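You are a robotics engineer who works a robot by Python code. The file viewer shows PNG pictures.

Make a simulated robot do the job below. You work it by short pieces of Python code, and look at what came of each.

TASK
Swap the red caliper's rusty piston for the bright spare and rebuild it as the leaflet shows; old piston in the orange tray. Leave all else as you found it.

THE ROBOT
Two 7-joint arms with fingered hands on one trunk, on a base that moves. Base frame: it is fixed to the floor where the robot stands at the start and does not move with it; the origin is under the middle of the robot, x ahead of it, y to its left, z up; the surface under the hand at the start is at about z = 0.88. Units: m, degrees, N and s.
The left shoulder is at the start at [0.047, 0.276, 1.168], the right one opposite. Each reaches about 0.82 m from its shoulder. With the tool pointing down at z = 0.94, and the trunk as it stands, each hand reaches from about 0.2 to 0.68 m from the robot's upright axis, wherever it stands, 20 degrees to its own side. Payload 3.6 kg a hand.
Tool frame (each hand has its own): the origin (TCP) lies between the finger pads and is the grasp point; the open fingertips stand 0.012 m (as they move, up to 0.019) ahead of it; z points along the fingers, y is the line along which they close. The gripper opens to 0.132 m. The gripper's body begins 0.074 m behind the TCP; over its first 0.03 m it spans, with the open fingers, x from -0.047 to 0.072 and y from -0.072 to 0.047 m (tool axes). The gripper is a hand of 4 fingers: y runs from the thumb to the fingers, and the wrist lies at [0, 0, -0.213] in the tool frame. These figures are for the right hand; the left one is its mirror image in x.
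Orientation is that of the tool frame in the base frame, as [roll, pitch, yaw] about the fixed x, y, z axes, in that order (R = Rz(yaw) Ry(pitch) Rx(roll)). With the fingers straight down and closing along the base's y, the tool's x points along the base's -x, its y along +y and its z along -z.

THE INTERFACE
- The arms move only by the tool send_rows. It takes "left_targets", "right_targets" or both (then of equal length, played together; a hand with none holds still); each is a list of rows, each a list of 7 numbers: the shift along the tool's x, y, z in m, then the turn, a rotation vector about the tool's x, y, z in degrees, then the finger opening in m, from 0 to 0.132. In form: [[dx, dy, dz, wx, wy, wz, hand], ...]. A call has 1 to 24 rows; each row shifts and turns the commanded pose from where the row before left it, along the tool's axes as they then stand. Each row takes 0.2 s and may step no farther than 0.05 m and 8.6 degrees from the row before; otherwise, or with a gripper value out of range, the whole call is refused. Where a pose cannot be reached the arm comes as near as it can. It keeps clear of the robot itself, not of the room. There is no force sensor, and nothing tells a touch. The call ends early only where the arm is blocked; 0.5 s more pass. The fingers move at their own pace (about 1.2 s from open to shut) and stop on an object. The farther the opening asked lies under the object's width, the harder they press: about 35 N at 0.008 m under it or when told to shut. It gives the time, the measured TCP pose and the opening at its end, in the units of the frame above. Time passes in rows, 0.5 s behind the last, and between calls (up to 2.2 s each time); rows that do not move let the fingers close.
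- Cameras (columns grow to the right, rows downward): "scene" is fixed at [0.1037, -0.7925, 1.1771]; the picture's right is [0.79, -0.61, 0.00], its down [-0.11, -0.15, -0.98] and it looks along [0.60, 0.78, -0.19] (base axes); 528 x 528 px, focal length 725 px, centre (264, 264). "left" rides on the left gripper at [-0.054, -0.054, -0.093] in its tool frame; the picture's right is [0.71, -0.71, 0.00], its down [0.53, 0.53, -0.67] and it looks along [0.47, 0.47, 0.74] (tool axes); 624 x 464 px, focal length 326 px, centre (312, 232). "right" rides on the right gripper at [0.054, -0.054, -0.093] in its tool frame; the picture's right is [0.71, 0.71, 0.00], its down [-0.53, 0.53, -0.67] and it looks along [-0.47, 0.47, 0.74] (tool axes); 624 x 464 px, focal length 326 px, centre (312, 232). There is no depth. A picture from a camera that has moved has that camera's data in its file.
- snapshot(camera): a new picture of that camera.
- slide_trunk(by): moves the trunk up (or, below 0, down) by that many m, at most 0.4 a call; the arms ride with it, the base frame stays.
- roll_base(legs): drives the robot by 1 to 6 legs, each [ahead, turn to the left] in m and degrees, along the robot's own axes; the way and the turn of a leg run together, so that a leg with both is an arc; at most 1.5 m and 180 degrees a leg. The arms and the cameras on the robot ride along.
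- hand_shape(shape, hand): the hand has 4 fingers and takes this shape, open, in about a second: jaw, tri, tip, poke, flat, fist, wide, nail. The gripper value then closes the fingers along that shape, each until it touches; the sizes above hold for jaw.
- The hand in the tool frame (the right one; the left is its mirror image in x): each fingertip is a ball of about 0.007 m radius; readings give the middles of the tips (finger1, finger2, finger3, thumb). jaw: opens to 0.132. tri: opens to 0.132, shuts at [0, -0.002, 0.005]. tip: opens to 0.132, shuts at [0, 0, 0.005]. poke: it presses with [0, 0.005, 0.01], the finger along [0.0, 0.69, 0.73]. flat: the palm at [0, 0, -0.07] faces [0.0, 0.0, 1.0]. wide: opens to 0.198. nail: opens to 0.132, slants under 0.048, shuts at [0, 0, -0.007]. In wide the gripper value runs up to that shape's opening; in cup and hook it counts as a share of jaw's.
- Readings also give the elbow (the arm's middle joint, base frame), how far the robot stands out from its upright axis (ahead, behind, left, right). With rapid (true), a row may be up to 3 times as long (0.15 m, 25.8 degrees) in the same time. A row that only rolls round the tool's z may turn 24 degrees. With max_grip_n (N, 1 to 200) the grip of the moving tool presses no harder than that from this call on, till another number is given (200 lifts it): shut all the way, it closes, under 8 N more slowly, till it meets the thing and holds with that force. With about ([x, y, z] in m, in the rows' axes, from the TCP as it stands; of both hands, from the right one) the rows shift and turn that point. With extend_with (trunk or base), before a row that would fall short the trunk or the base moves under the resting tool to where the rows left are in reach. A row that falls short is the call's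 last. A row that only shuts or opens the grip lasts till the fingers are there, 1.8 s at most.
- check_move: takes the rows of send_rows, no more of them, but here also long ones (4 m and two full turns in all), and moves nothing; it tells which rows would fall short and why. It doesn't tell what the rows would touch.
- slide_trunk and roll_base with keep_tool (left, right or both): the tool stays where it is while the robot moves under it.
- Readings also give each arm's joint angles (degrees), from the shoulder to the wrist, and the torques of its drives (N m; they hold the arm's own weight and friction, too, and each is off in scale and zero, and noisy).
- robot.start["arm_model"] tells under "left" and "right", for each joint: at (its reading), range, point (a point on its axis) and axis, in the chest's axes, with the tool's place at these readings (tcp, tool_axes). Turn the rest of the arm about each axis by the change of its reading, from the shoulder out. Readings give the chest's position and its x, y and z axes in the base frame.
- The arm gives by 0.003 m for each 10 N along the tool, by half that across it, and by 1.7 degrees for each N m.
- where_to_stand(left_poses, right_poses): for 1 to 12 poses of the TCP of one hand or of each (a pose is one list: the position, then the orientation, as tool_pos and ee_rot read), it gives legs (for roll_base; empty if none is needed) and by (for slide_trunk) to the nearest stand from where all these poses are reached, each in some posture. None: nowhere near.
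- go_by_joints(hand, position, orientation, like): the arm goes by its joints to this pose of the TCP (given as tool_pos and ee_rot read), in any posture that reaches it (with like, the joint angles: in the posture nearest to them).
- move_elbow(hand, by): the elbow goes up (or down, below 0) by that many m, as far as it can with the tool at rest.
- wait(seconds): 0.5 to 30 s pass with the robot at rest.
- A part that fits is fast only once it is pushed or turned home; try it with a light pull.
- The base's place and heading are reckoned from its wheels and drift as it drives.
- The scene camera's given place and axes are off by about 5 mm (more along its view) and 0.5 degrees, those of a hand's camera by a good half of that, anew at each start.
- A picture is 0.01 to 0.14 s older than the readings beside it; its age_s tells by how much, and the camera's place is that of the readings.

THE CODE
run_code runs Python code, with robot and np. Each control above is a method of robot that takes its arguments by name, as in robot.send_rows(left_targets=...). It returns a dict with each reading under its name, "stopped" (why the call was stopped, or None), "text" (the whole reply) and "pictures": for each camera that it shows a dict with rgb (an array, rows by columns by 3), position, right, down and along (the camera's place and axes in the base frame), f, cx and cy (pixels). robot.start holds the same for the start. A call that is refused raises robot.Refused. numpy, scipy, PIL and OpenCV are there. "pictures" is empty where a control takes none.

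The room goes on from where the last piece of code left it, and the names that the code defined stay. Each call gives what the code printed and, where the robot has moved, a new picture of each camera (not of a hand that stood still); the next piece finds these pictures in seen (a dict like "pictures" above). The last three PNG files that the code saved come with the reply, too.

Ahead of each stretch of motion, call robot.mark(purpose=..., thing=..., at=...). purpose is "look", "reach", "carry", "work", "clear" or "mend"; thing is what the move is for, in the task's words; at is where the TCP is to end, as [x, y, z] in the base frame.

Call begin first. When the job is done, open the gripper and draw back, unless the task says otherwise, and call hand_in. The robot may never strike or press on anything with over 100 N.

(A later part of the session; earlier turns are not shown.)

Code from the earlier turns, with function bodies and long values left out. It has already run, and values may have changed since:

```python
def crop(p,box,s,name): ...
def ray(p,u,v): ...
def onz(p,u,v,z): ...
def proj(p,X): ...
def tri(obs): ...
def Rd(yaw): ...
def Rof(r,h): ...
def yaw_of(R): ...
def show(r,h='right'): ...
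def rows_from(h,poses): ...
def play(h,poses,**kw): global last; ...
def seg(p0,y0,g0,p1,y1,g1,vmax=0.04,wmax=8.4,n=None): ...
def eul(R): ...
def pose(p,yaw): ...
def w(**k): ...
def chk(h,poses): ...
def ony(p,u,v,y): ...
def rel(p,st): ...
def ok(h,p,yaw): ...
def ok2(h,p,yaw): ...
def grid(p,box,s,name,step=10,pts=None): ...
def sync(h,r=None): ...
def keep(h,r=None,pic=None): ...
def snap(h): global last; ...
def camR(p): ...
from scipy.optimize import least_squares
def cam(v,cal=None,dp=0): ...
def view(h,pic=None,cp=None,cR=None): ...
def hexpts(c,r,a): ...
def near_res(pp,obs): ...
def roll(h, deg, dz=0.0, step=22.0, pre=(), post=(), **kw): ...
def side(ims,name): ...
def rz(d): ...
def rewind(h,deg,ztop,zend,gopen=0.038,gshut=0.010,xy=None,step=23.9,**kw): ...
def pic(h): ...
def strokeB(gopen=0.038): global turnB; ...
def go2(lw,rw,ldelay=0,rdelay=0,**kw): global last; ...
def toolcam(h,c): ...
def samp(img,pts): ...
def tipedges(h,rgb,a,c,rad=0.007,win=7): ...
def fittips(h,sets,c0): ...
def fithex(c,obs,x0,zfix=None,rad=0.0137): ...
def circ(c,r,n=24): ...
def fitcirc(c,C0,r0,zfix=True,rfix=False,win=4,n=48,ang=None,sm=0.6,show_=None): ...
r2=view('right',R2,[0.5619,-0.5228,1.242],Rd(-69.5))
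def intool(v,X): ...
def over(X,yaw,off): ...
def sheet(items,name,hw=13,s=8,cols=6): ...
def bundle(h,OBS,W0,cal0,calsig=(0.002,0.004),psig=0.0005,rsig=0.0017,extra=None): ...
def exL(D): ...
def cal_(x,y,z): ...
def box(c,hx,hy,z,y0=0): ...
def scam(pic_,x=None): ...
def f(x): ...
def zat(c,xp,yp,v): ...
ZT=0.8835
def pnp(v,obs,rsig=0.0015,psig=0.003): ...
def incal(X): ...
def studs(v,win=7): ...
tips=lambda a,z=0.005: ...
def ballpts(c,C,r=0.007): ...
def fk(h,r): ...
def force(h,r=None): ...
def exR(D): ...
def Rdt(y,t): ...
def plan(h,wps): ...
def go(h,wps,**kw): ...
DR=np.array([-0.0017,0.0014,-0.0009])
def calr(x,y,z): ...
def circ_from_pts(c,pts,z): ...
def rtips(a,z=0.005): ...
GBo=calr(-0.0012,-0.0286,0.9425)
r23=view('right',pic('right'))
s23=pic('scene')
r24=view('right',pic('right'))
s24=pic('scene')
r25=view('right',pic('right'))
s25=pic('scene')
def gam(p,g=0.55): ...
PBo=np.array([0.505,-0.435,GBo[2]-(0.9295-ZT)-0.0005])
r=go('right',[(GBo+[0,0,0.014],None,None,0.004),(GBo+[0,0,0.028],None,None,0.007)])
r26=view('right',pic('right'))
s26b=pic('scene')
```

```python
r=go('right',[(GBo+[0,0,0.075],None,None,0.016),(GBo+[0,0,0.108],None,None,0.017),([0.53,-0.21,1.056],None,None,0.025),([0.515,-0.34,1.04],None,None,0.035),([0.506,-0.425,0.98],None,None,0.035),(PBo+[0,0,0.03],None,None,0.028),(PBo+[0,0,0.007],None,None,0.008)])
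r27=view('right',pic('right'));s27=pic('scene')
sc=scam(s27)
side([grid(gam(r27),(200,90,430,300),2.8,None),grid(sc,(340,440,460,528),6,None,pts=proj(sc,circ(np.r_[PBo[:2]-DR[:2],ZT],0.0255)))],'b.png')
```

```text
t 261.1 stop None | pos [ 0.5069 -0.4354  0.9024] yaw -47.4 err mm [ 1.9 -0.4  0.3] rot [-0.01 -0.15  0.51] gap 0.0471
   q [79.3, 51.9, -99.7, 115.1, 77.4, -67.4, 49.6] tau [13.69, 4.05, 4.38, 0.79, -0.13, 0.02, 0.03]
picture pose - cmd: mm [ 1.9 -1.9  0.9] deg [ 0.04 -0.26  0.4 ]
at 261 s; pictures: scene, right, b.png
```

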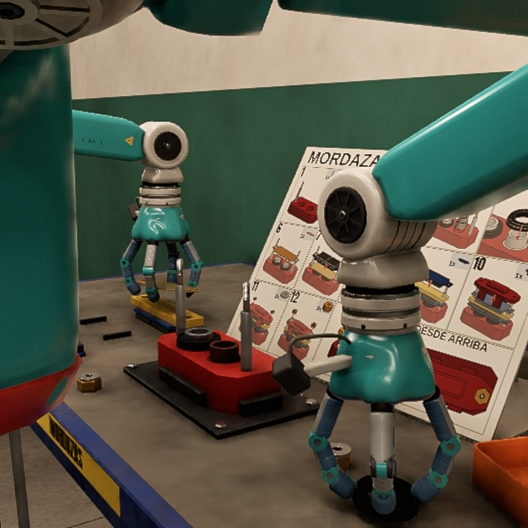

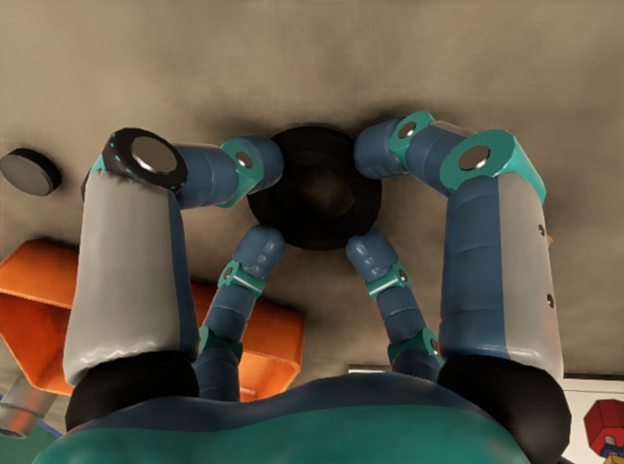

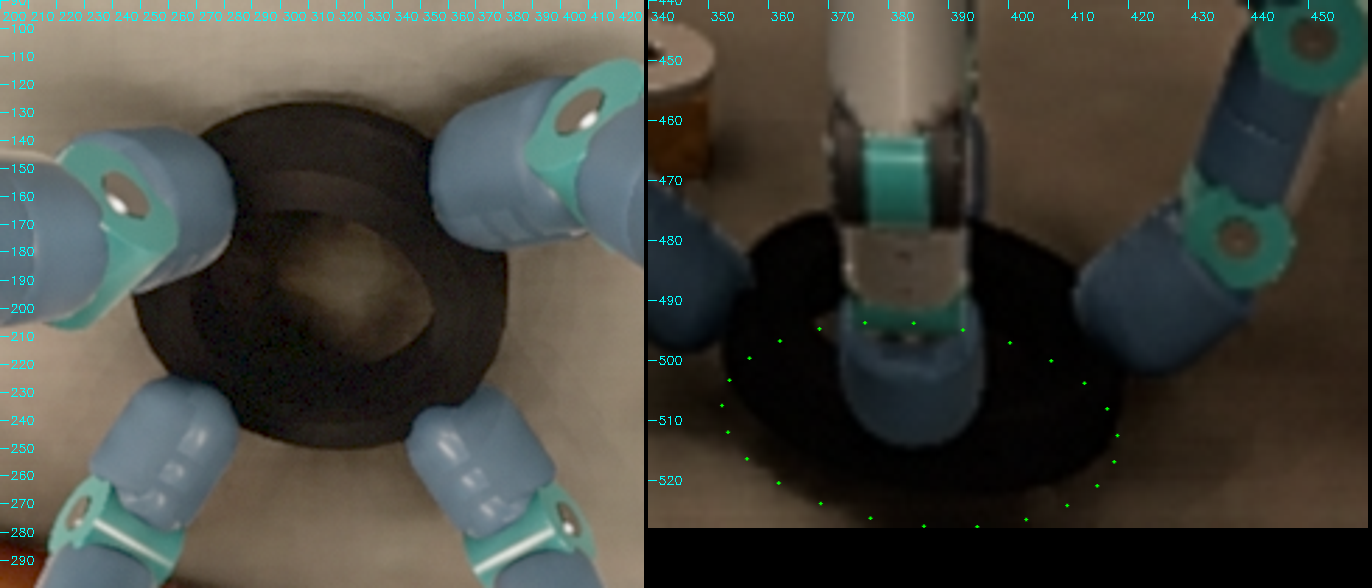

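```python
PBo[2]+=0.001
r=go('right',[(PBo,None,None,0.003)])
robot.mark(purpose='clear',thing='rubber boot',at=list(PBo+[0,0,0.03]))
r=go('right',[(None,None,0.066),(PBo+[0,0,0.03],None,None,0.012)])
r28=view('right',pic('right'))
GPi=calr(-0.0008,-0.0286,0.9452)
robot.mark(purpose='reach',thing='rusty piston',at=list(GPi))
r=go('right',[([0.512,-0.38,1.02],None,0.06),([0.53,-0.23,1.06],None,0.052),(GPi+[0,0,0.095],None,0.050,0.03),(GPi+[0,0,0.03],None,None,0.02)])
r29=view('right',pic('right'));c=cam(r29)
C,rr,pts,e=fitcirc(c,calr(-0.0012,-0.029,0.9455),0.016,zfix=False,rfix=True,win=4);print(incal(C-DR),rr,e,len(pts))
side([grid(gam(r28),(220,70,410,240),3,None),grid(gam(r29),(220,70,410,240),4,None,pts=proj(c,circ(C,rr)))],'a.png')
```

```text
t 262.0 stop None | pos [ 0.506  -0.4356  0.8968] yaw -47.4 err mm [ 1.  -0.6  0.7] rot [-0.22 -0.07  0.49] gap 0.047
   q [78.7, 51.4, -99.9, 114.6, 76.9, -67.2, 49.7] tau [12.69, 2.63, 3.59, 0.18, -0.12, 0.21, 0.02]
t 264.8 stop None | pos [ 0.506  -0.4368  0.9251] yaw -47.4 err mm [ 1.  -1.8 -1. ] rot [ 0.06 -0.08  0.51] gap 0.0665
   q [81.2, 53.6, -98.1, 117.2, 79.9, -69.2, 49.4] tau [13.51, 3.41, 4.94, 0.47, -0.03, 0.0, 0.01]
picture pose - cmd: mm [ 1.4 -1.6 -1.1] deg [-0.08 -0.2   0.52]
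t 268.1 stop None | pos [ 0.5344 -0.167   0.9743] yaw -47.5 err mm [0.2 0.2 0. ] rot [-0.01 -0.15  0.41] gap 0.049
   q [93.6, 8.1, -90.1, 65.6, 97.4, -78.9, 42.2] tau [15.98, 4.53, 4.73, -0.45, 0.02, -0.01, 0.01]
picture pose - cmd: mm [ 0.8 -1.   0.8] deg [-0.06 -0.22  0.48]
[-3.000e-04 -3.130e-02  9.443e-01] 0.016 0.0677089576147441 47
at 268 s; pictures: scene, right, a.png
```

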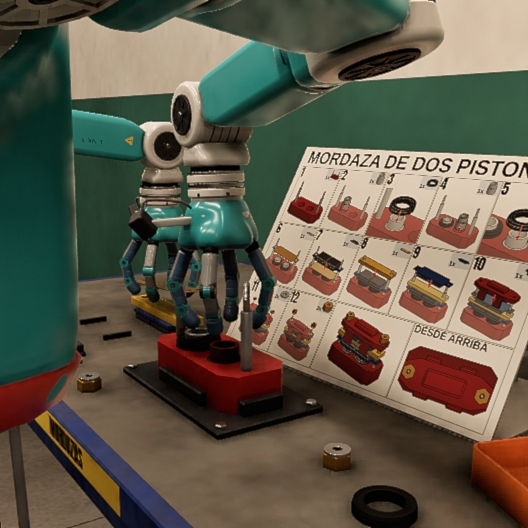

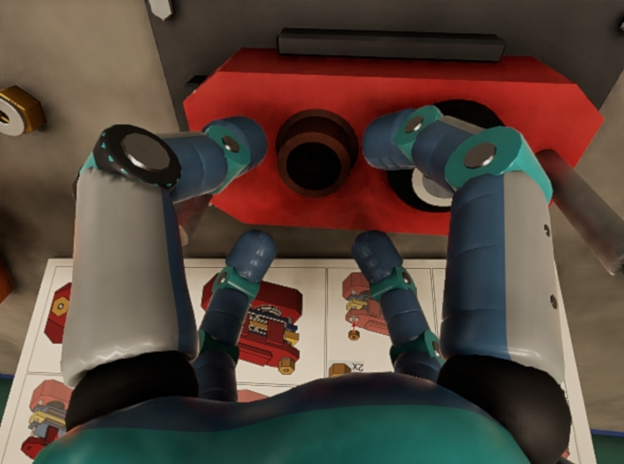

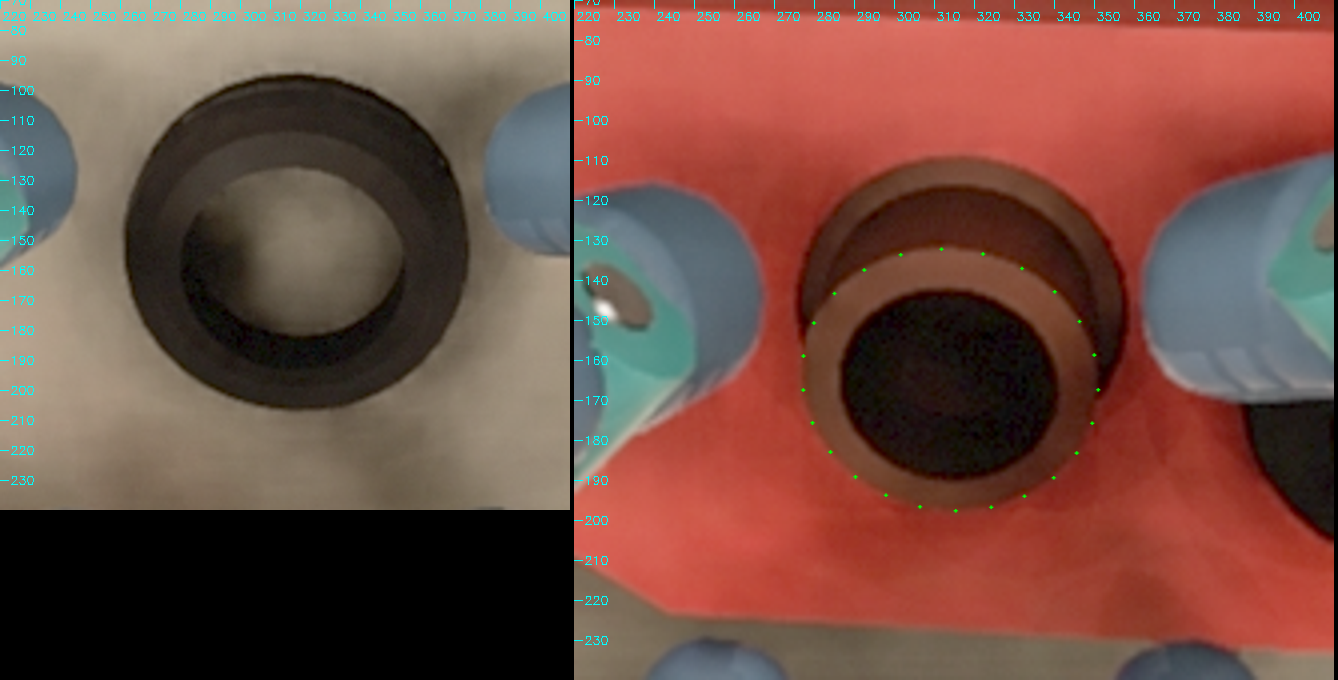

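```python
GPi=calr(-0.0004,-0.0304,0.9448)
r=go('right',[(GPi+[0,0,0.012],None,None,0.01),(GPi,None,None,0.004)]);force('right')
r30=view('right',pic('right'))
r=go('right',[(None,None,0.020)],max_grip_n=25);print(r['right_fingertips']);force('right')
r31=view('right',pic('right'))
robot.mark(purpose='work',thing='rusty piston',at=list(GPi+[0,0,0.04]))
r=go('right',[(GPi+[0,0,0.008],None,None,0.002)]);print(r['right_fingertips']);force('right')
r32=view('right',pic('right'));s32=pic('scene')
side([grid(gam(v),(240,120,390,270),2.9,None) for v in (r30,r31,r32)],'a.png');grid(gam(s32),(160,290,295,385),6,'b.png');
```

```text
t 269.4 stop None | pos [ 0.5353 -0.1686  0.9447] yaw -47.4 err mm [0.8 0.4 0.8] rot [-0.08 -0.07  0.5 ] gap 0.049
   q [90.5, 6.5, -91.6, 63.7, 95.1, -76.8, 41.7] tau [15.93, 3.83, 4.67, -0.35, -0.09, 0.0, 0.01]
lateral force on hand x',y': -0.4 0.0 N tau1 15.93 (arm 0.40)
picture pose - cmd: mm [-0.1  0.6 -0.4] deg [ 0.02 -0.15  0.4 ]
t 271.2 stop None | pos [ 0.5344 -0.1679  0.9439] yaw -47.4 err mm [-0.1  1.1  0. ] rot [-0.01 -0.15  0.51] gap 0.0264
   q [90.6, 6.6, -91.5, 64.0, 95.1, -76.9, 41.8] tau [17.36, 4.48, 5.72, -0.5, 0.0, -0.16, -0.03]
[[0.0193, -0.0003, 0.0051], [-0.0008, 0.0208, 0.0048], [-0.0191, -0.0006, 0.0056], [0.0003, -0.0187, 0.0047]]
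lateral force on hand x',y': 0.0 0.8 N tau1 17.36 (arm 0.40)
picture pose - cmd: mm [ 0.2 -1.2  0.4] deg [-0.   -0.34  0.44]
t 272.5 stop None | pos [ 0.5351 -0.1704  0.9527] yaw -47.5 err mm [ 0.6 -1.4  0.8] rot [-0.01 -0.01  0.4 ] gap 0.0264
   q [91.2, 7.3, -90.9, 64.7, 95.5, -77.7, 41.9] tau [18.09, 5.04, 5.68, -0.6, -0.18, -0.15, 0.04]
[[0.0193, -0.0003, 0.0051], [-0.0008, 0.0208, 0.0048], [-0.0191, -0.0006, 0.0056], [0.0003, -0.0187, 0.0047]]
lateral force on hand x',y': -0.8 0.7 N tau1 18.09 (arm 0.40)
picture pose - cmd: mm [ 0.3 -1.9  0.7] deg [-0.03 -0.02  0.41]
at 272 s; pictures: scene, right, a.png, b.png
```

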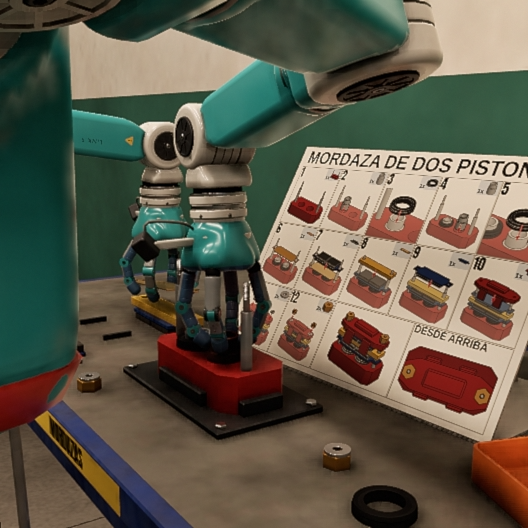

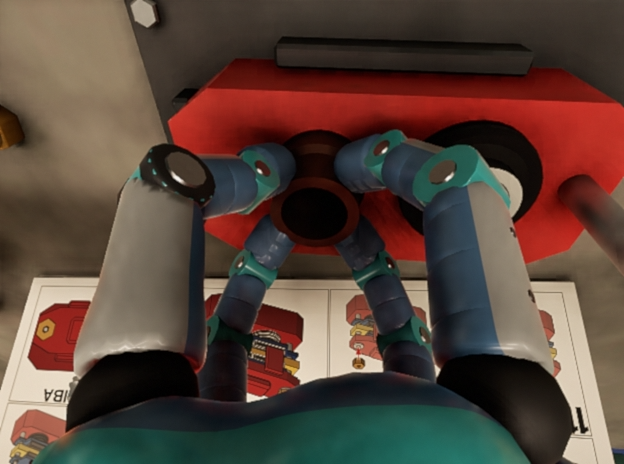

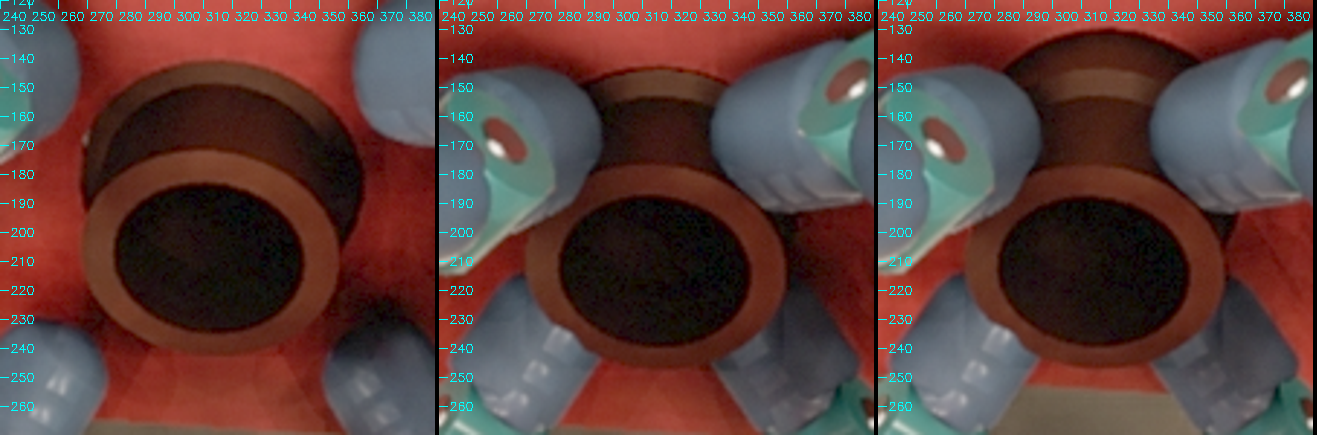

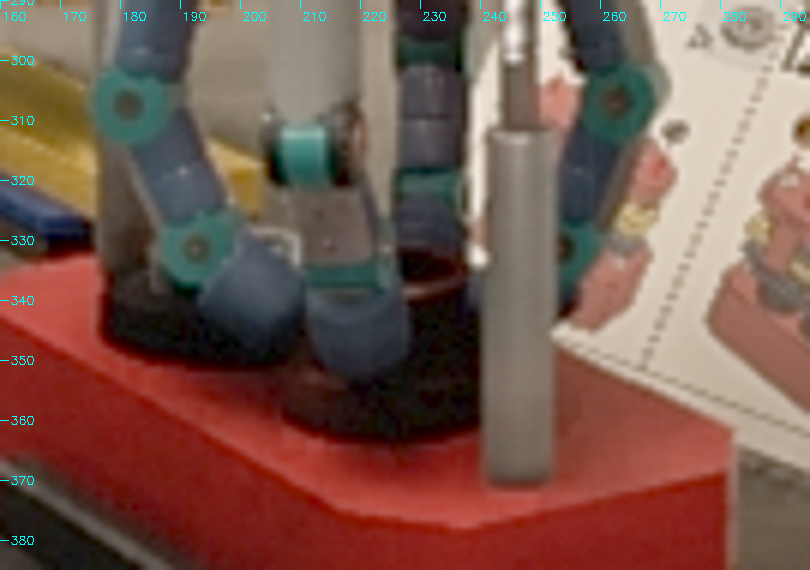

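```python
robot.mark(purpose='carry',thing='rusty piston',at=[0.631,-0.539,0.935])
r=go('right',[(GPi+[0,0,0.024],None,None,0.004)]);force('right')
r33=view('right',pic('right'));s33=pic('scene')
r=go('right',[(GPi+[0,0,0.044],None,None,0.005)]);force('right')
r34=view('right',pic('right'));s34=pic('scene')
side([grid(gam(v),(240,70,390,270),4,None) for v in (r33,r34)],'a.png');side([grid(gam(s_),(180,280,275,385),6,None) for s_ in(s33,s34)],'b.png');
```

```text
t 274.2 stop None | pos [ 0.5345 -0.17    0.9691] yaw -47.4 err mm [-0.  -1.   1.2] rot [ 0.13 -0.15  0.51] gap 0.0264
   q [92.4, 8.2, -89.8, 65.9, 96.1, -78.9, 42.4] tau [17.08, 5.01, 5.42, -0.74, -0.2, -0.06, -0.05]
lateral force on hand x',y': -0.9 0.3 N tau1 17.08 (arm 0.40)
picture pose - cmd: mm [ 0.9 -2.2 -0.1] deg [ 0.04 -0.2   0.43]
t 275.4 stop None | pos [ 0.5343 -0.1683  0.9882] yaw -47.5 err mm [-0.2  0.7  0.3] rot [-0.08 -0.07  0.4 ] gap 0.0264
   q [95.5, 9.4, -89.7, 67.2, 98.9, -79.8, 42.6] tau [17.61, 5.32, 6.18, -1.19, 0.06, -0.14, -0.03]
lateral force on hand x',y': 0.3 0.6 N tau1 17.61 (arm 0.40)
picture pose - cmd: mm [-0.5 -1.   0.1] deg [-0.09 -0.25  0.47]
at 275 s; pictures: scene, right, a.png, b.png
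```

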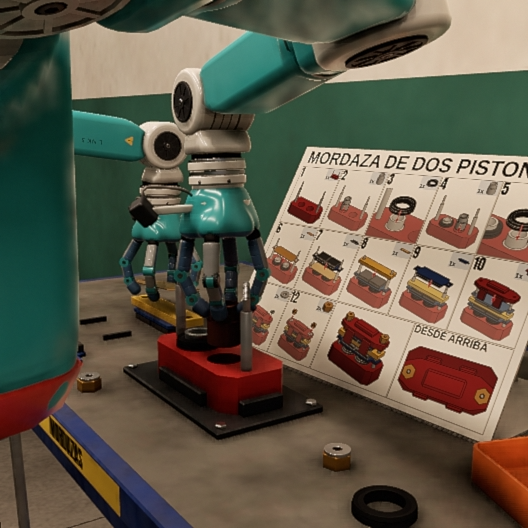

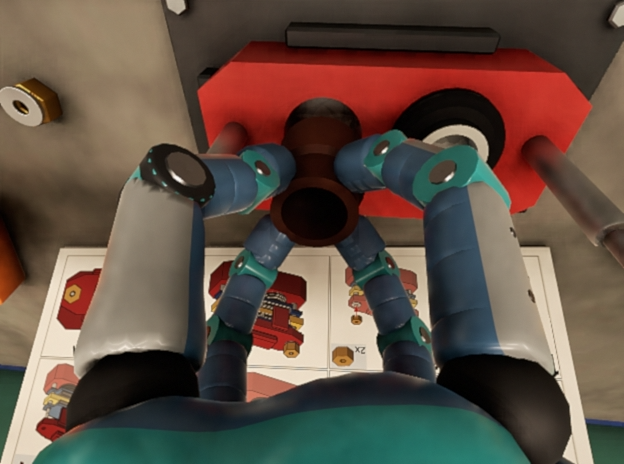

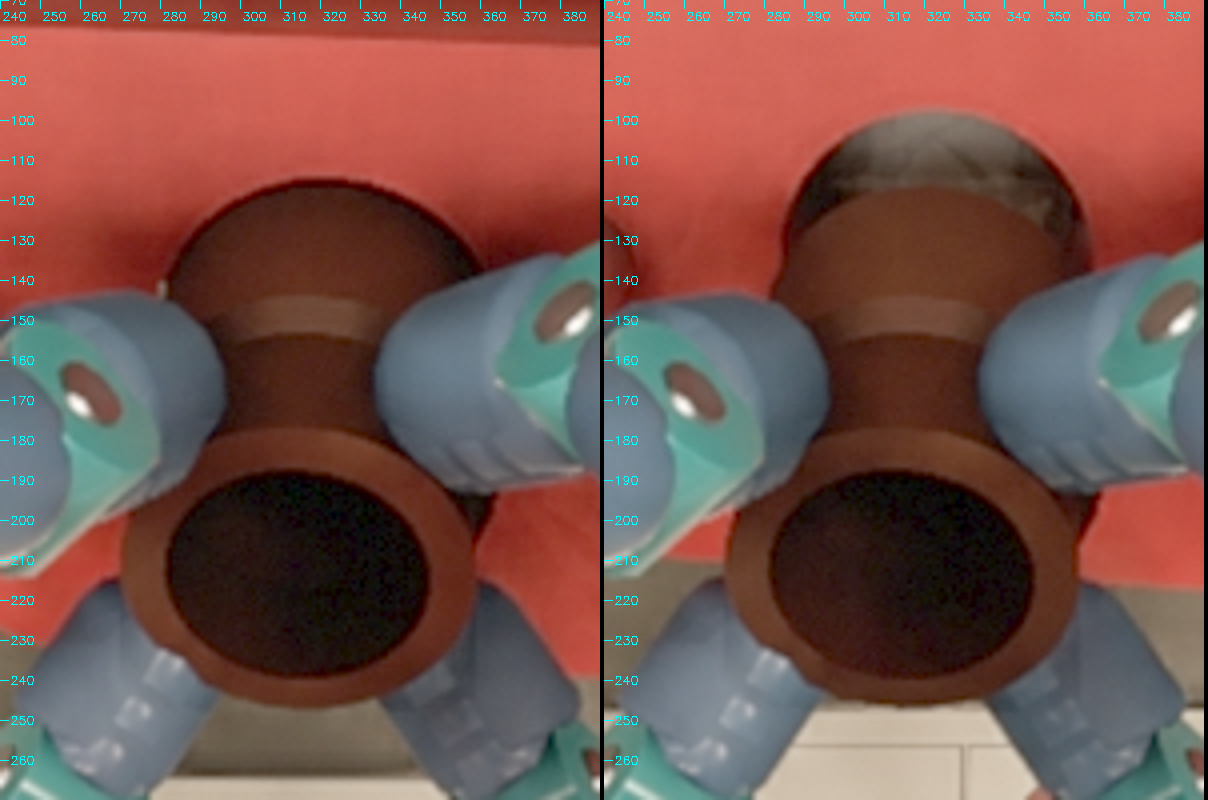

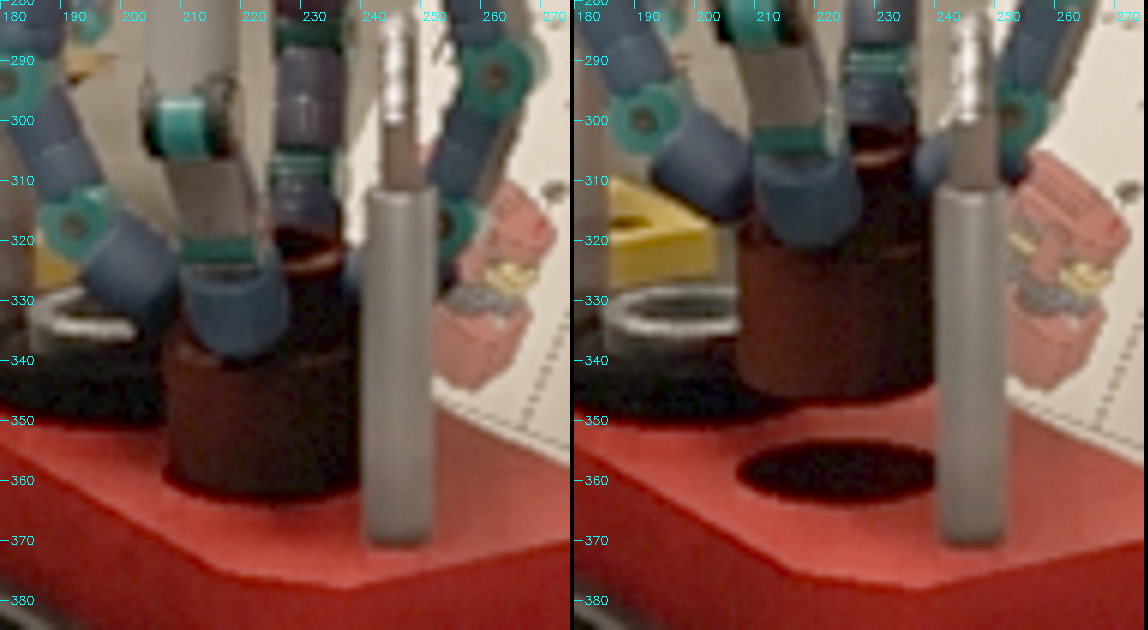

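```python
PT=np.array([0.631,-0.539,0.927])
r=go('right',[(GPi+[0,0,0.135],None,None,0.024),([0.54,-0.22,1.085],None,None,0.028),([0.58,-0.40,1.07],None,None,0.038),([0.625,-0.525,1.01],None,None,0.036),(PT+[0,0,0.04],None,None,0.025),(PT+[0,0,0.008],None,None,0.011)]);force('right')
r35=view('right',pic('right'))
r=go('right',[(PT+[0,0,0.001],None,None,0.0025)]);force('right')
r36=view('right',pic('right'))
```

```text
t 280.2 stop None | pos [ 0.6329 -0.5397  0.936 ] yaw -47.5 err mm [ 1.9 -0.7  1. ] rot [ 0.05 -0.22  0.41] gap 0.0267
   q [77.8, 62.8, -93.7, 93.9, 89.6, -69.2, 14.8] tau [15.39, 5.17, 5.96, -0.84, -0.18, -0.01, -0.05]
lateral force on hand x',y': -0.8 0.5 N tau1 15.39 (arm 0.43)
picture pose - cmd: mm [ 1.1 -0.8  0.7] deg [ 0.02 -0.16  0.43]
t 281.3 stop None | pos [ 0.6322 -0.5397  0.9275] yaw -47.5 err mm [ 1.2 -0.7 -0.5] rot [ 0.05 -0.22  0.41] gap 0.0267
   q [77.1, 62.3, -93.9, 93.5, 88.9, -68.6, 14.9] tau [16.07, 4.68, 6.06, -0.12, -0.09, -0.07, 0.0]
lateral force on hand x',y': -0.2 0.5 N tau1 16.07 (arm 0.43)
picture pose - cmd: mm [1.9 0.1 0.6] deg [-0.01 -0.25  0.51]
at 281 s; pictures: scene, right
```

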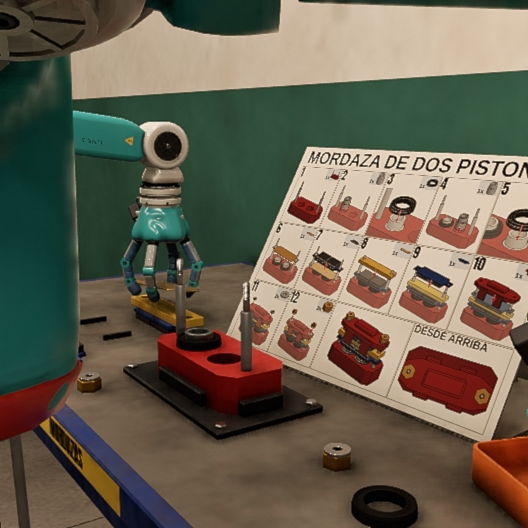

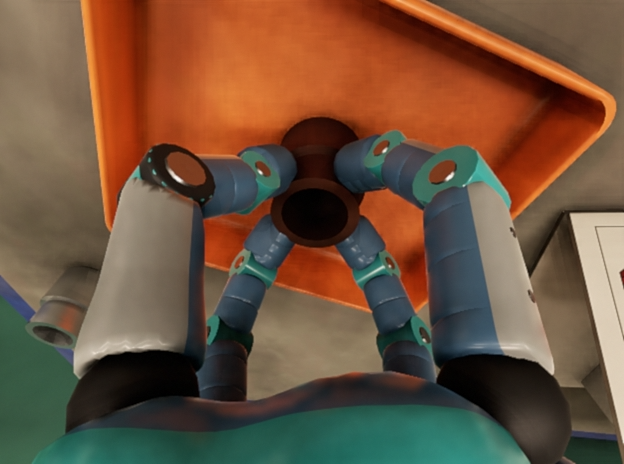

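```python
r=go('right',[(PT+[0,0,-0.002],None,None,0.0015)]);force('right')
r37=view('right',pic('right'))
grid(r37,(10,250,110,360),8,'a.png')
X,e=tri([(cam(r2),251.8,205.5),(cam(r37),53,336)]);print(X,e)
print(onz(cam(r2),251.8,205.5,0.926))
```

```text
t 282.2 stop None | pos [ 0.6317 -0.5397  0.926 ] yaw -47.5 err mm [ 0.7 -0.7  1. ] rot [ 0.05 -0.22  0.41] gap 0.0267
   q [76.9, 62.2, -93.9, 93.5, 88.8, -68.4, 15.0] tau [14.7, 4.35, 5.36, -0.2, 0.11, 0.02, -0.02]
lateral force on hand x',y': 0.4 -0.4 N tau1 14.70 (arm 0.43)
picture pose - cmd: mm [1.1 0.4 1.6] deg [ 0.02 -0.31  0.42]
[ 0.74092533 -0.71263394  0.92025753] [array([-1. , -0.4]), array([2.5, 1.3])]
[ 0.73878436 -0.70857798  0.926     ]
at 282 s; pictures: scene, a.png
```

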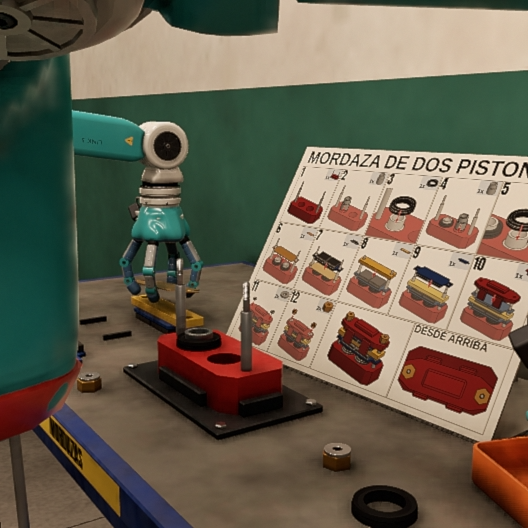

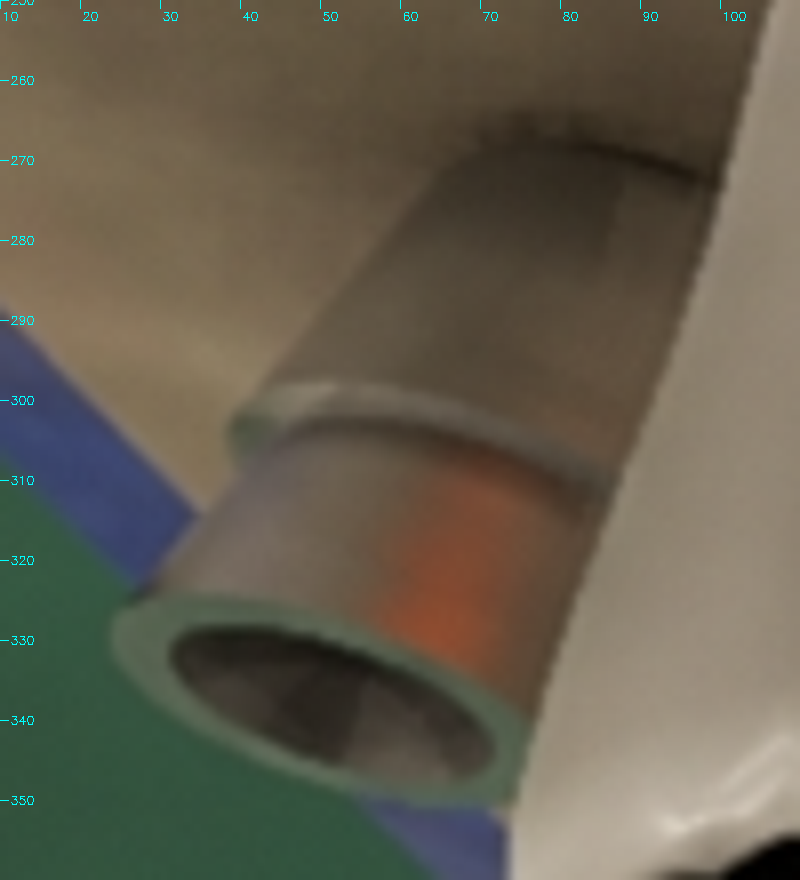

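```python
SP=np.array([0.740,-0.711,0.9255])
robot.mark(purpose='clear',thing='rusty piston',at=list(PT+[0,0,0.05]))
r=go('right',[(None,None,0.050),(PT+[0,0,0.04],None,None,0.014)])
r38=view('right',pic('right'))
wp=[([0.66,-0.585,0.99],None,0.056,0.03),(SP+[-0.005,0.008,0.06],None,0.060,0.033),(SP+[0,0,0.035],None,None,0.014)]
print(robot.check_move(right_targets=rows_from('right',plan('right',wp+[(SP,)])[0]))['text'])
robot.mark(purpose='reach',thing='bright spare piston',at=list(SP))
r=go('right',wp)
r39=view('right',pic('right'));c=cam(r39)
grid(r39,(220,60,410,240),5,'a.png',pts=proj(c,circ(SP,0.016)));
```

```text
t 284.3 stop None | pos [ 0.6328 -0.5389  0.9671] yaw -47.5 err mm [1.8 0.1 0.1] rot [-0.01 -0.15  0.41] gap 0.0499
   q [80.1, 64.8, -91.7, 95.7, 91.4, -72.7, 14.5] tau [14.64, 3.94, 5.32, -0.57, -0.06, -0.06, -0.05]
picture pose - cmd: mm [ 2.8  0.3 -0.1] deg [ 0.05 -0.21  0.36]
every row is in reach
right fingertips at the last pose, as now bent (base frame): [[0.721, -0.687, 0.919], [0.766, -0.689, 0.919], [0.764, -0.734, 0.923], [0.719, -0.732, 0.923]]
t 286.6 stop None | pos [ 0.7432 -0.7112  0.9622] yaw -47.5 err mm [ 3.2 -0.2  1.7] rot [ 0.06 -0.08  0.41] gap 0.0596
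   q [72.2, 60.4, -86.2, 48.7, 98.8, -74.8, -30.0] tau [15.7, 6.09, 3.98, -0.96, -0.16, 0.05, 0.03]
picture pose - cmd: mm [ 3.1 -1.  -0.1] deg [-0.03 -0.17  0.44]
at 287 s; pictures: scene, right, a.png
```

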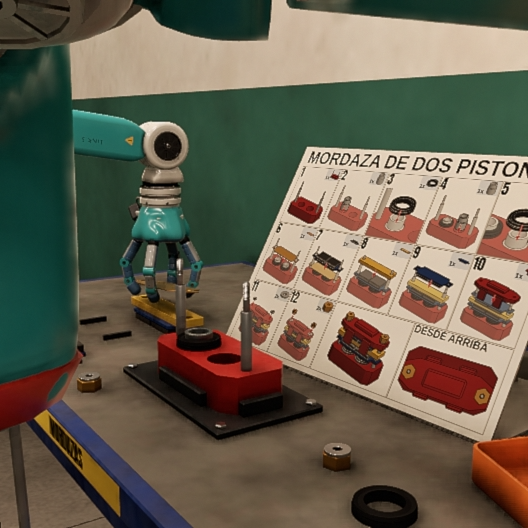

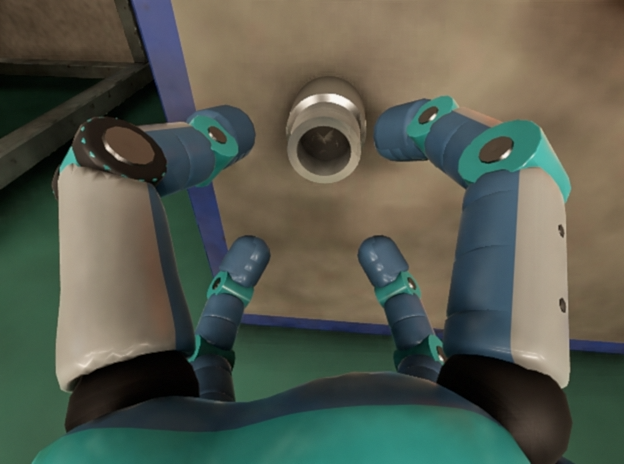

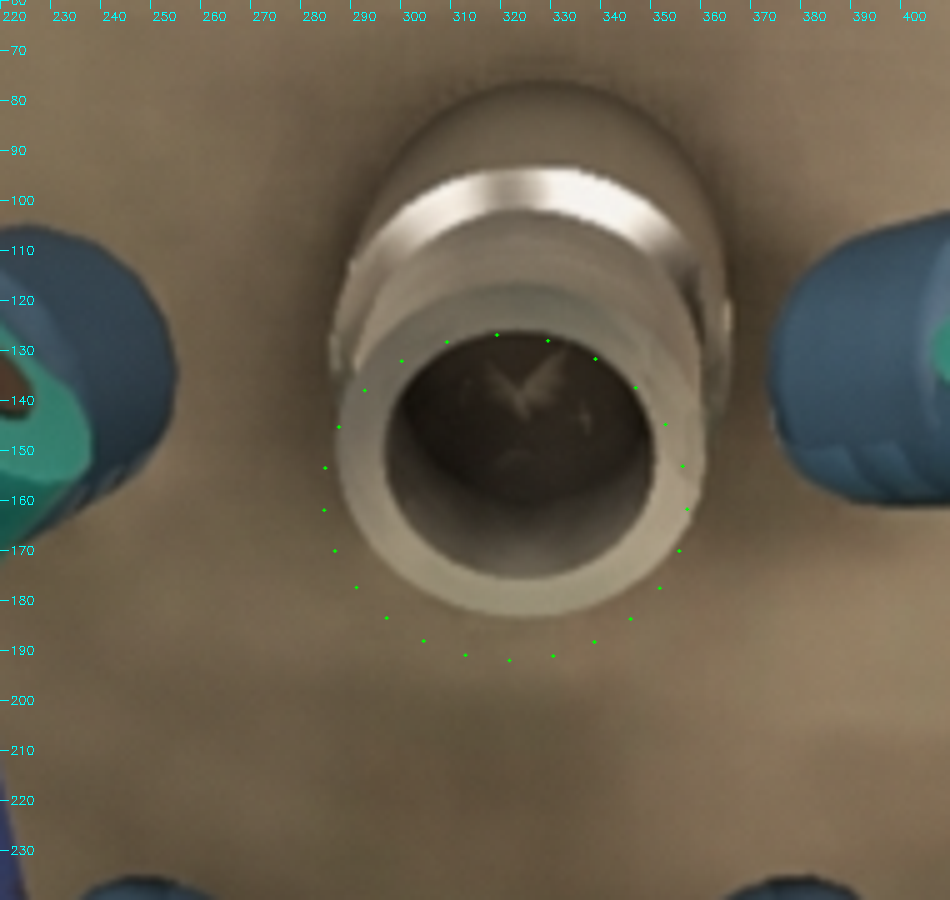

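```python
def fitrim(v,pts4,z0,rad=0.0118):
    c=cam(v);C,rr=circ_from_pts(c,pts4,z0);C,rr,pts,e=fitcirc(c,C,rr,win=2.5)
    def f(x): return [(np.linalg.norm(onz(c,*q,x[2])[:2]-x[:2])-rad)/0.0002 for q in pts]
    x=least_squares(f,C,x_scale=0.001,loss='cauchy').x;print('rim',x.round(4),'rel TCP',(x-v['cp']).round(4),e);return x
Cold=fitrim(r29,[(286.5,166),(341,166),(313,142),(314,190)],0.944)
Csp=fitrim(r39,[(297,151),(351,151),(323,126),(325,176)],0.9255)
GSp=Csp+(GPi-Cold);print(GSp)
r=go('right',[(GSp+[0,0,0.012],None,0.050,0.012),(GSp,None,None,0.004)])
r40=view('right',pic('right'))
side([grid(gam(r30),(240,120,390,270),4,None),grid(r40,(240,120,390,270),4,None)],'a.png')
```

```text
rim [ 0.534  -0.1699  0.9445] rel TCP [-0.0003 -0.0027 -0.0298] 0.05044648727709453
rim [ 0.7359 -0.7095  0.9247] rel TCP [-0.0041  0.0015 -0.0358] 0.04582327704000331
[ 0.73644636 -0.70866618  0.92403151]
t 288.1 stop None | pos [ 0.7397 -0.7085  0.9259] yaw -47.5 err mm [3.3 0.2 1.9] rot [ 0.06 -0.08  0.41] gap 0.0492
   q [69.9, 57.9, -88.8, 46.7, 100.3, -70.5, -30.3] tau [16.02, 6.75, 3.75, -1.31, -0.14, 0.07, 0.0]
picture pose - cmd: mm [ 2.7 -0.9 -0.2] deg [ 0.09 -0.15  0.37]
at 288 s; pictures: scene, right, a.png
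```

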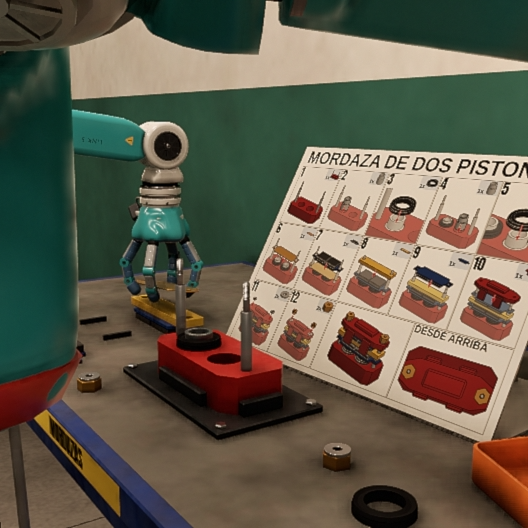

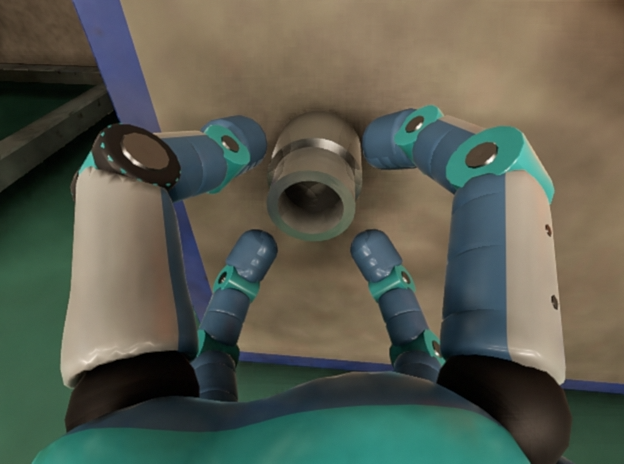

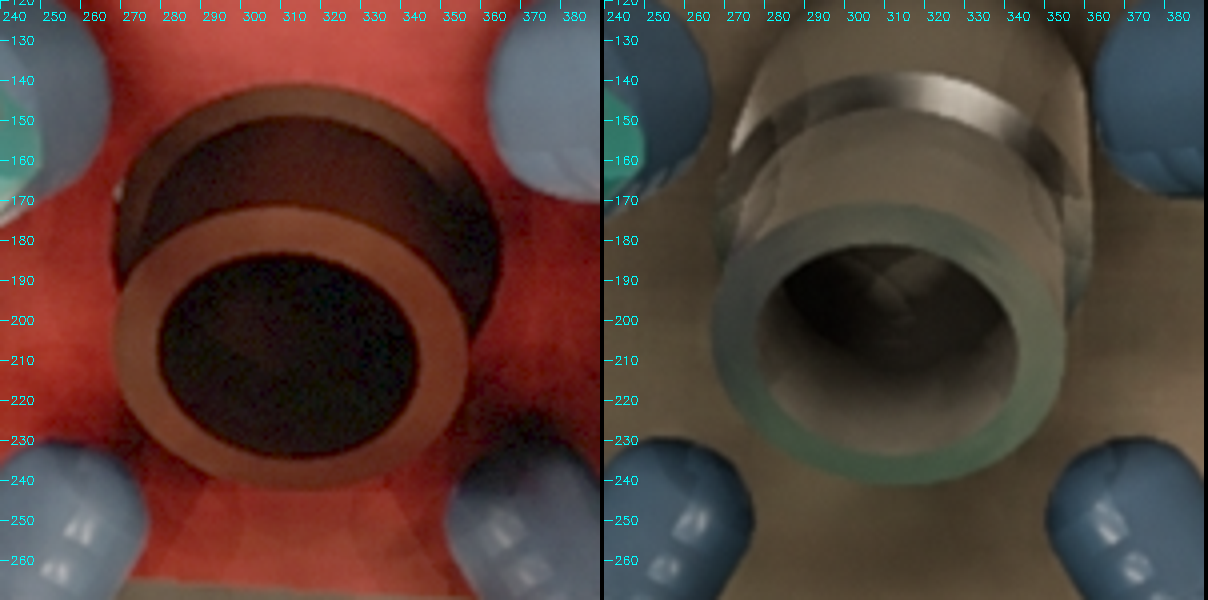

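```python
r=go('right',[(None,None,0.020)],max_grip_n=25);print(r['right_fingertips'])
robot.mark(purpose='carry',thing='bright spare piston',at=list(GPi))
r=go('right',[(GSp+[0,0,0.012],None,None,0.006),(GSp+[-0.008,0.012,0.065],None,None,0.02),([0.65,-0.56,1.04],None,None,0.036),([0.575,-0.38,1.08],None,None,0.04),([0.538,-0.22,1.088],None,None,0.036),(GPi+[0,0,0.13],None,None,0.02),(GPi+[0,0,0.07],None,None,0.02),(GPi+[0,0,0.044],None,None,0.01)]);force('right')
r41=view('right',pic('right'));s41=pic('scene')
side([grid(gam(v),(240,70,390,270),4,None) for v in (r34,r41)],'a.png');side([grid(gam(s_),(180,280,275,385),6,None) for s_ in(s34,s41)],'b.png');
```

```text
t 290.2 stop None | pos [ 0.7394 -0.7073  0.9249] yaw -47.5 err mm [3.  1.4 0.9] rot [ 0.06 -0.08  0.41] gap 0.0322
   q [70.0, 57.9, -88.8, 46.9, 100.2, -70.6, -30.2] tau [16.78, 7.78, 4.29, -1.54, -0.21, 0.1, 0.07]
[[0.0205, 0.0005, 0.0027], [-0.0003, 0.02, 0.004], [-0.0189, 0.0001, 0.0029], [-0.0006, -0.0185, 0.0034]]
t 297.5 stop None | pos [ 0.5363 -0.17    0.9884] yaw -47.6 err mm [ 1.8 -1.   0.5] rot [-0.01 -0.01  0.3 ] gap 0.032
   q [95.1, 9.4, -89.7, 67.0, 98.6, -79.7, 42.4] tau [17.21, 4.24, 5.83, -1.05, -0.09, -0.04, -0.01]
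lateral force on hand x',y': -0.4 0.2 N tau1 17.21 (arm 0.41)
picture pose - cmd: mm [ 1.4 -0.4  1. ] deg [-0.1  -0.09  0.39]
at 297 s; pictures: scene, right, a.png, b.png
```

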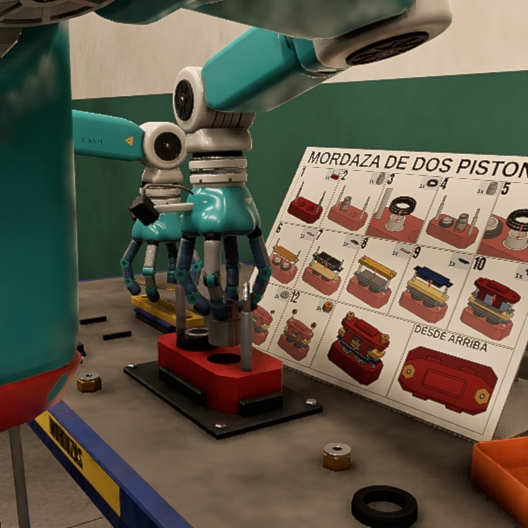

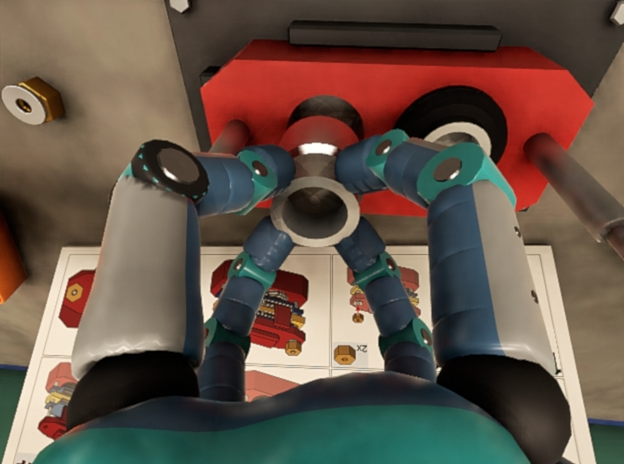

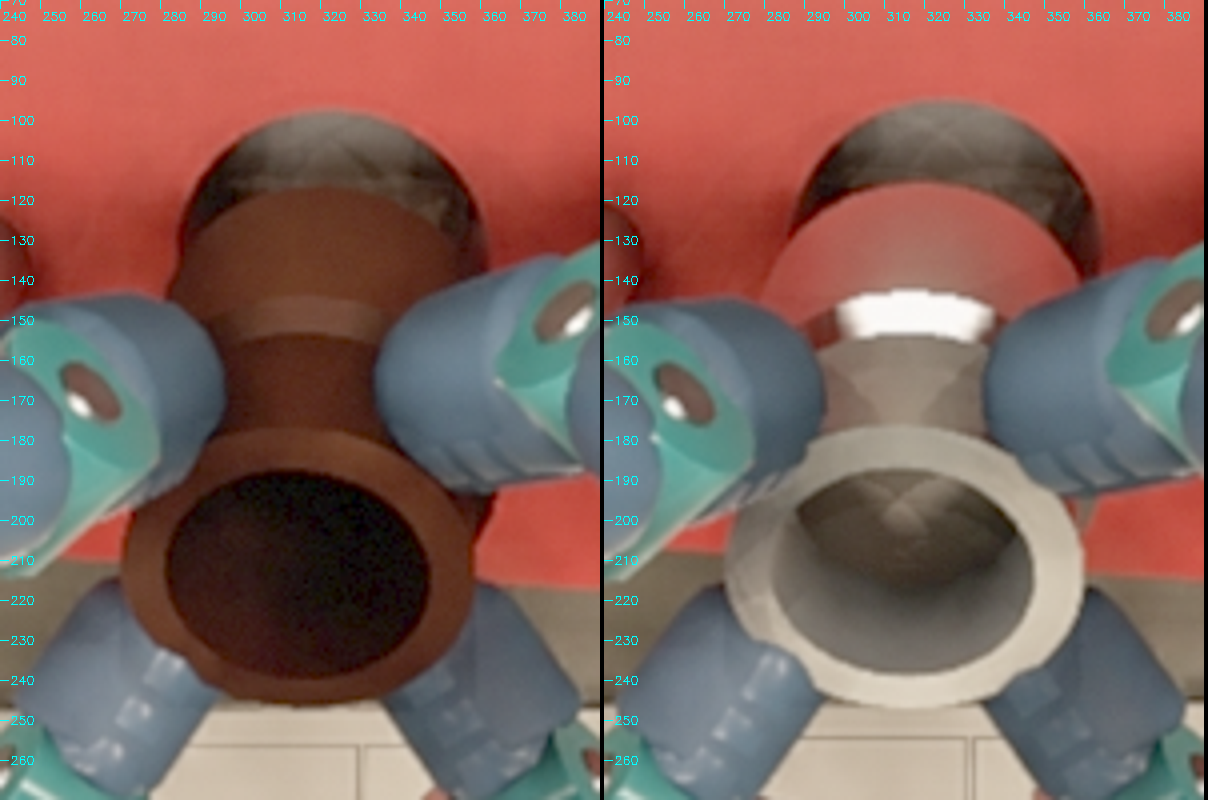

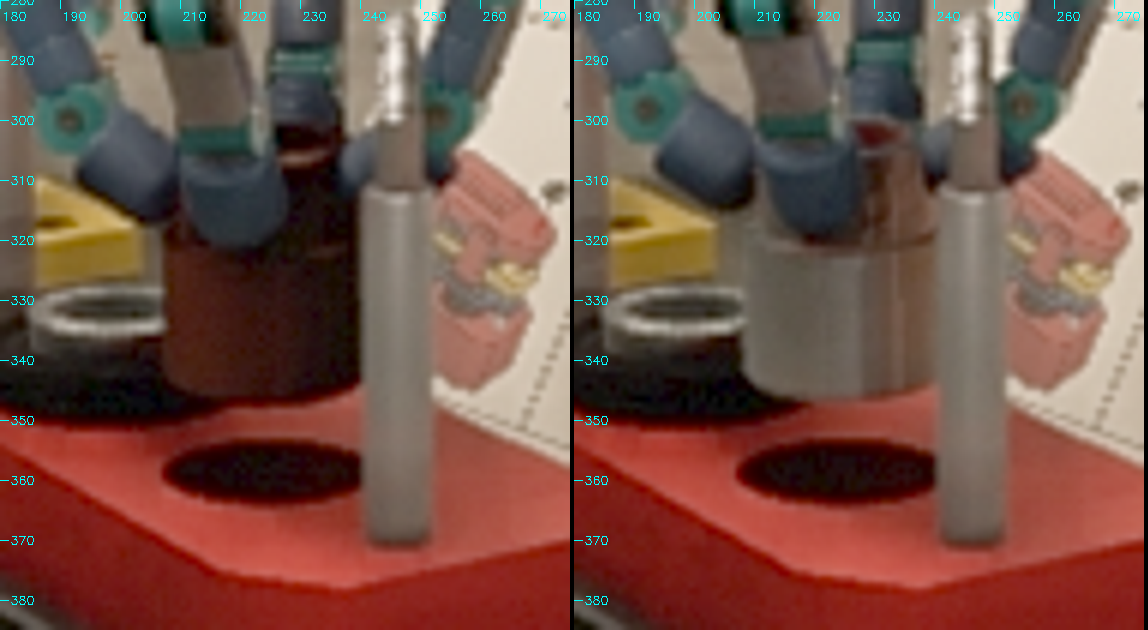

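```python
import inspect
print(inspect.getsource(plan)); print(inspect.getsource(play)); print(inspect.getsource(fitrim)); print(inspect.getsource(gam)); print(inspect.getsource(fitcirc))
a=grid(r34,(200,140,440,380),3,None,20);b=grid(r41,(200,140,440,380),3,None,20)
side([a,b],'a.png')
print(type(s34),type(s41))
uv=proj(scam(s41),cal_(0,-0.029,0.945));print(uv)
bx=(int(uv[0])-50,int(uv[1])-70,int(uv[0])+50,int(uv[1])+40)
side([grid(s34,bx,6,None),grid(s41,bx,6,None)],'b.png')
```

```text
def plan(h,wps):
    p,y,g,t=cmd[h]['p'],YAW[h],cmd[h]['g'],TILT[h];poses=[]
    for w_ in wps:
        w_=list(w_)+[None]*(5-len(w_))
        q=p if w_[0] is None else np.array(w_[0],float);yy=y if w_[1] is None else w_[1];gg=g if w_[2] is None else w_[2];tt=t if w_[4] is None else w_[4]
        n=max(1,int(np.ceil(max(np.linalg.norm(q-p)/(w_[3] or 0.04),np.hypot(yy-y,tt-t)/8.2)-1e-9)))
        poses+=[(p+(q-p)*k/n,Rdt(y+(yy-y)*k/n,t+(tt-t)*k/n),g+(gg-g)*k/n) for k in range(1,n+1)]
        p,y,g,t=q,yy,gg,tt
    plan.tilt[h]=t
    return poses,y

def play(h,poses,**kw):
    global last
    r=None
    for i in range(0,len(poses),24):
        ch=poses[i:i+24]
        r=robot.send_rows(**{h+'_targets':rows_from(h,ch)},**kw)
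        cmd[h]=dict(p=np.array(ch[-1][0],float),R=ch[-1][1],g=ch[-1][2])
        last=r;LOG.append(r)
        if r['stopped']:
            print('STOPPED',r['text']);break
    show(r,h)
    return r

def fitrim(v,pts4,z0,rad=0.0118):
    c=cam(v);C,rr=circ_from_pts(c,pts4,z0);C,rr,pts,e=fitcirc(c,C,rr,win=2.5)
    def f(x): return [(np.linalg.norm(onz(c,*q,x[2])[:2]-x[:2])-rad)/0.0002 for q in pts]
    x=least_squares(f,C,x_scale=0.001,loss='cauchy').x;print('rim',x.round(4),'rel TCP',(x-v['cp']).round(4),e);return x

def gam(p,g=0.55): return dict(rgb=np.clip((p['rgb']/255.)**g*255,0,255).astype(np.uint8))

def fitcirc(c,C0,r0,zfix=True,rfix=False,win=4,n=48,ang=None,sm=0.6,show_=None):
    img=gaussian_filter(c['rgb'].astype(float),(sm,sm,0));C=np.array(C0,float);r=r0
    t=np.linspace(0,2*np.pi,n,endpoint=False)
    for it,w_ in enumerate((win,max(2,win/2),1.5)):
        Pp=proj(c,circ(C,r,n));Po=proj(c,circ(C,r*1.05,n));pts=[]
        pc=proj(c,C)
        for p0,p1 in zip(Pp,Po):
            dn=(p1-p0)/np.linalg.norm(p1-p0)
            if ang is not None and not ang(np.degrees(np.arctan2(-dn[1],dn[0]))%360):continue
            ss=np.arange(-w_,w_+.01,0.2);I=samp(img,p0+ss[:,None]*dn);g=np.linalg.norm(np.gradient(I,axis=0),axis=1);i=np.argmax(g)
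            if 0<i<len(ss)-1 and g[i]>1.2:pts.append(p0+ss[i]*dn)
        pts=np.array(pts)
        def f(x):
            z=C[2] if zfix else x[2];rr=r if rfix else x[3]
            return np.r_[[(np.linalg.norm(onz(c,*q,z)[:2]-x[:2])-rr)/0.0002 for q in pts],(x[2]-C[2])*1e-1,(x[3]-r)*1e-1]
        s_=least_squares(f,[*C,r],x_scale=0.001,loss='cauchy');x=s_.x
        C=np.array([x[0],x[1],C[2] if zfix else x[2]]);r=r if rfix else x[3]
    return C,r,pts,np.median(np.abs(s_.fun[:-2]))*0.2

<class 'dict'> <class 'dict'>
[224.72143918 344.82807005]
at 297 s; pictures: a.png, b.png
```

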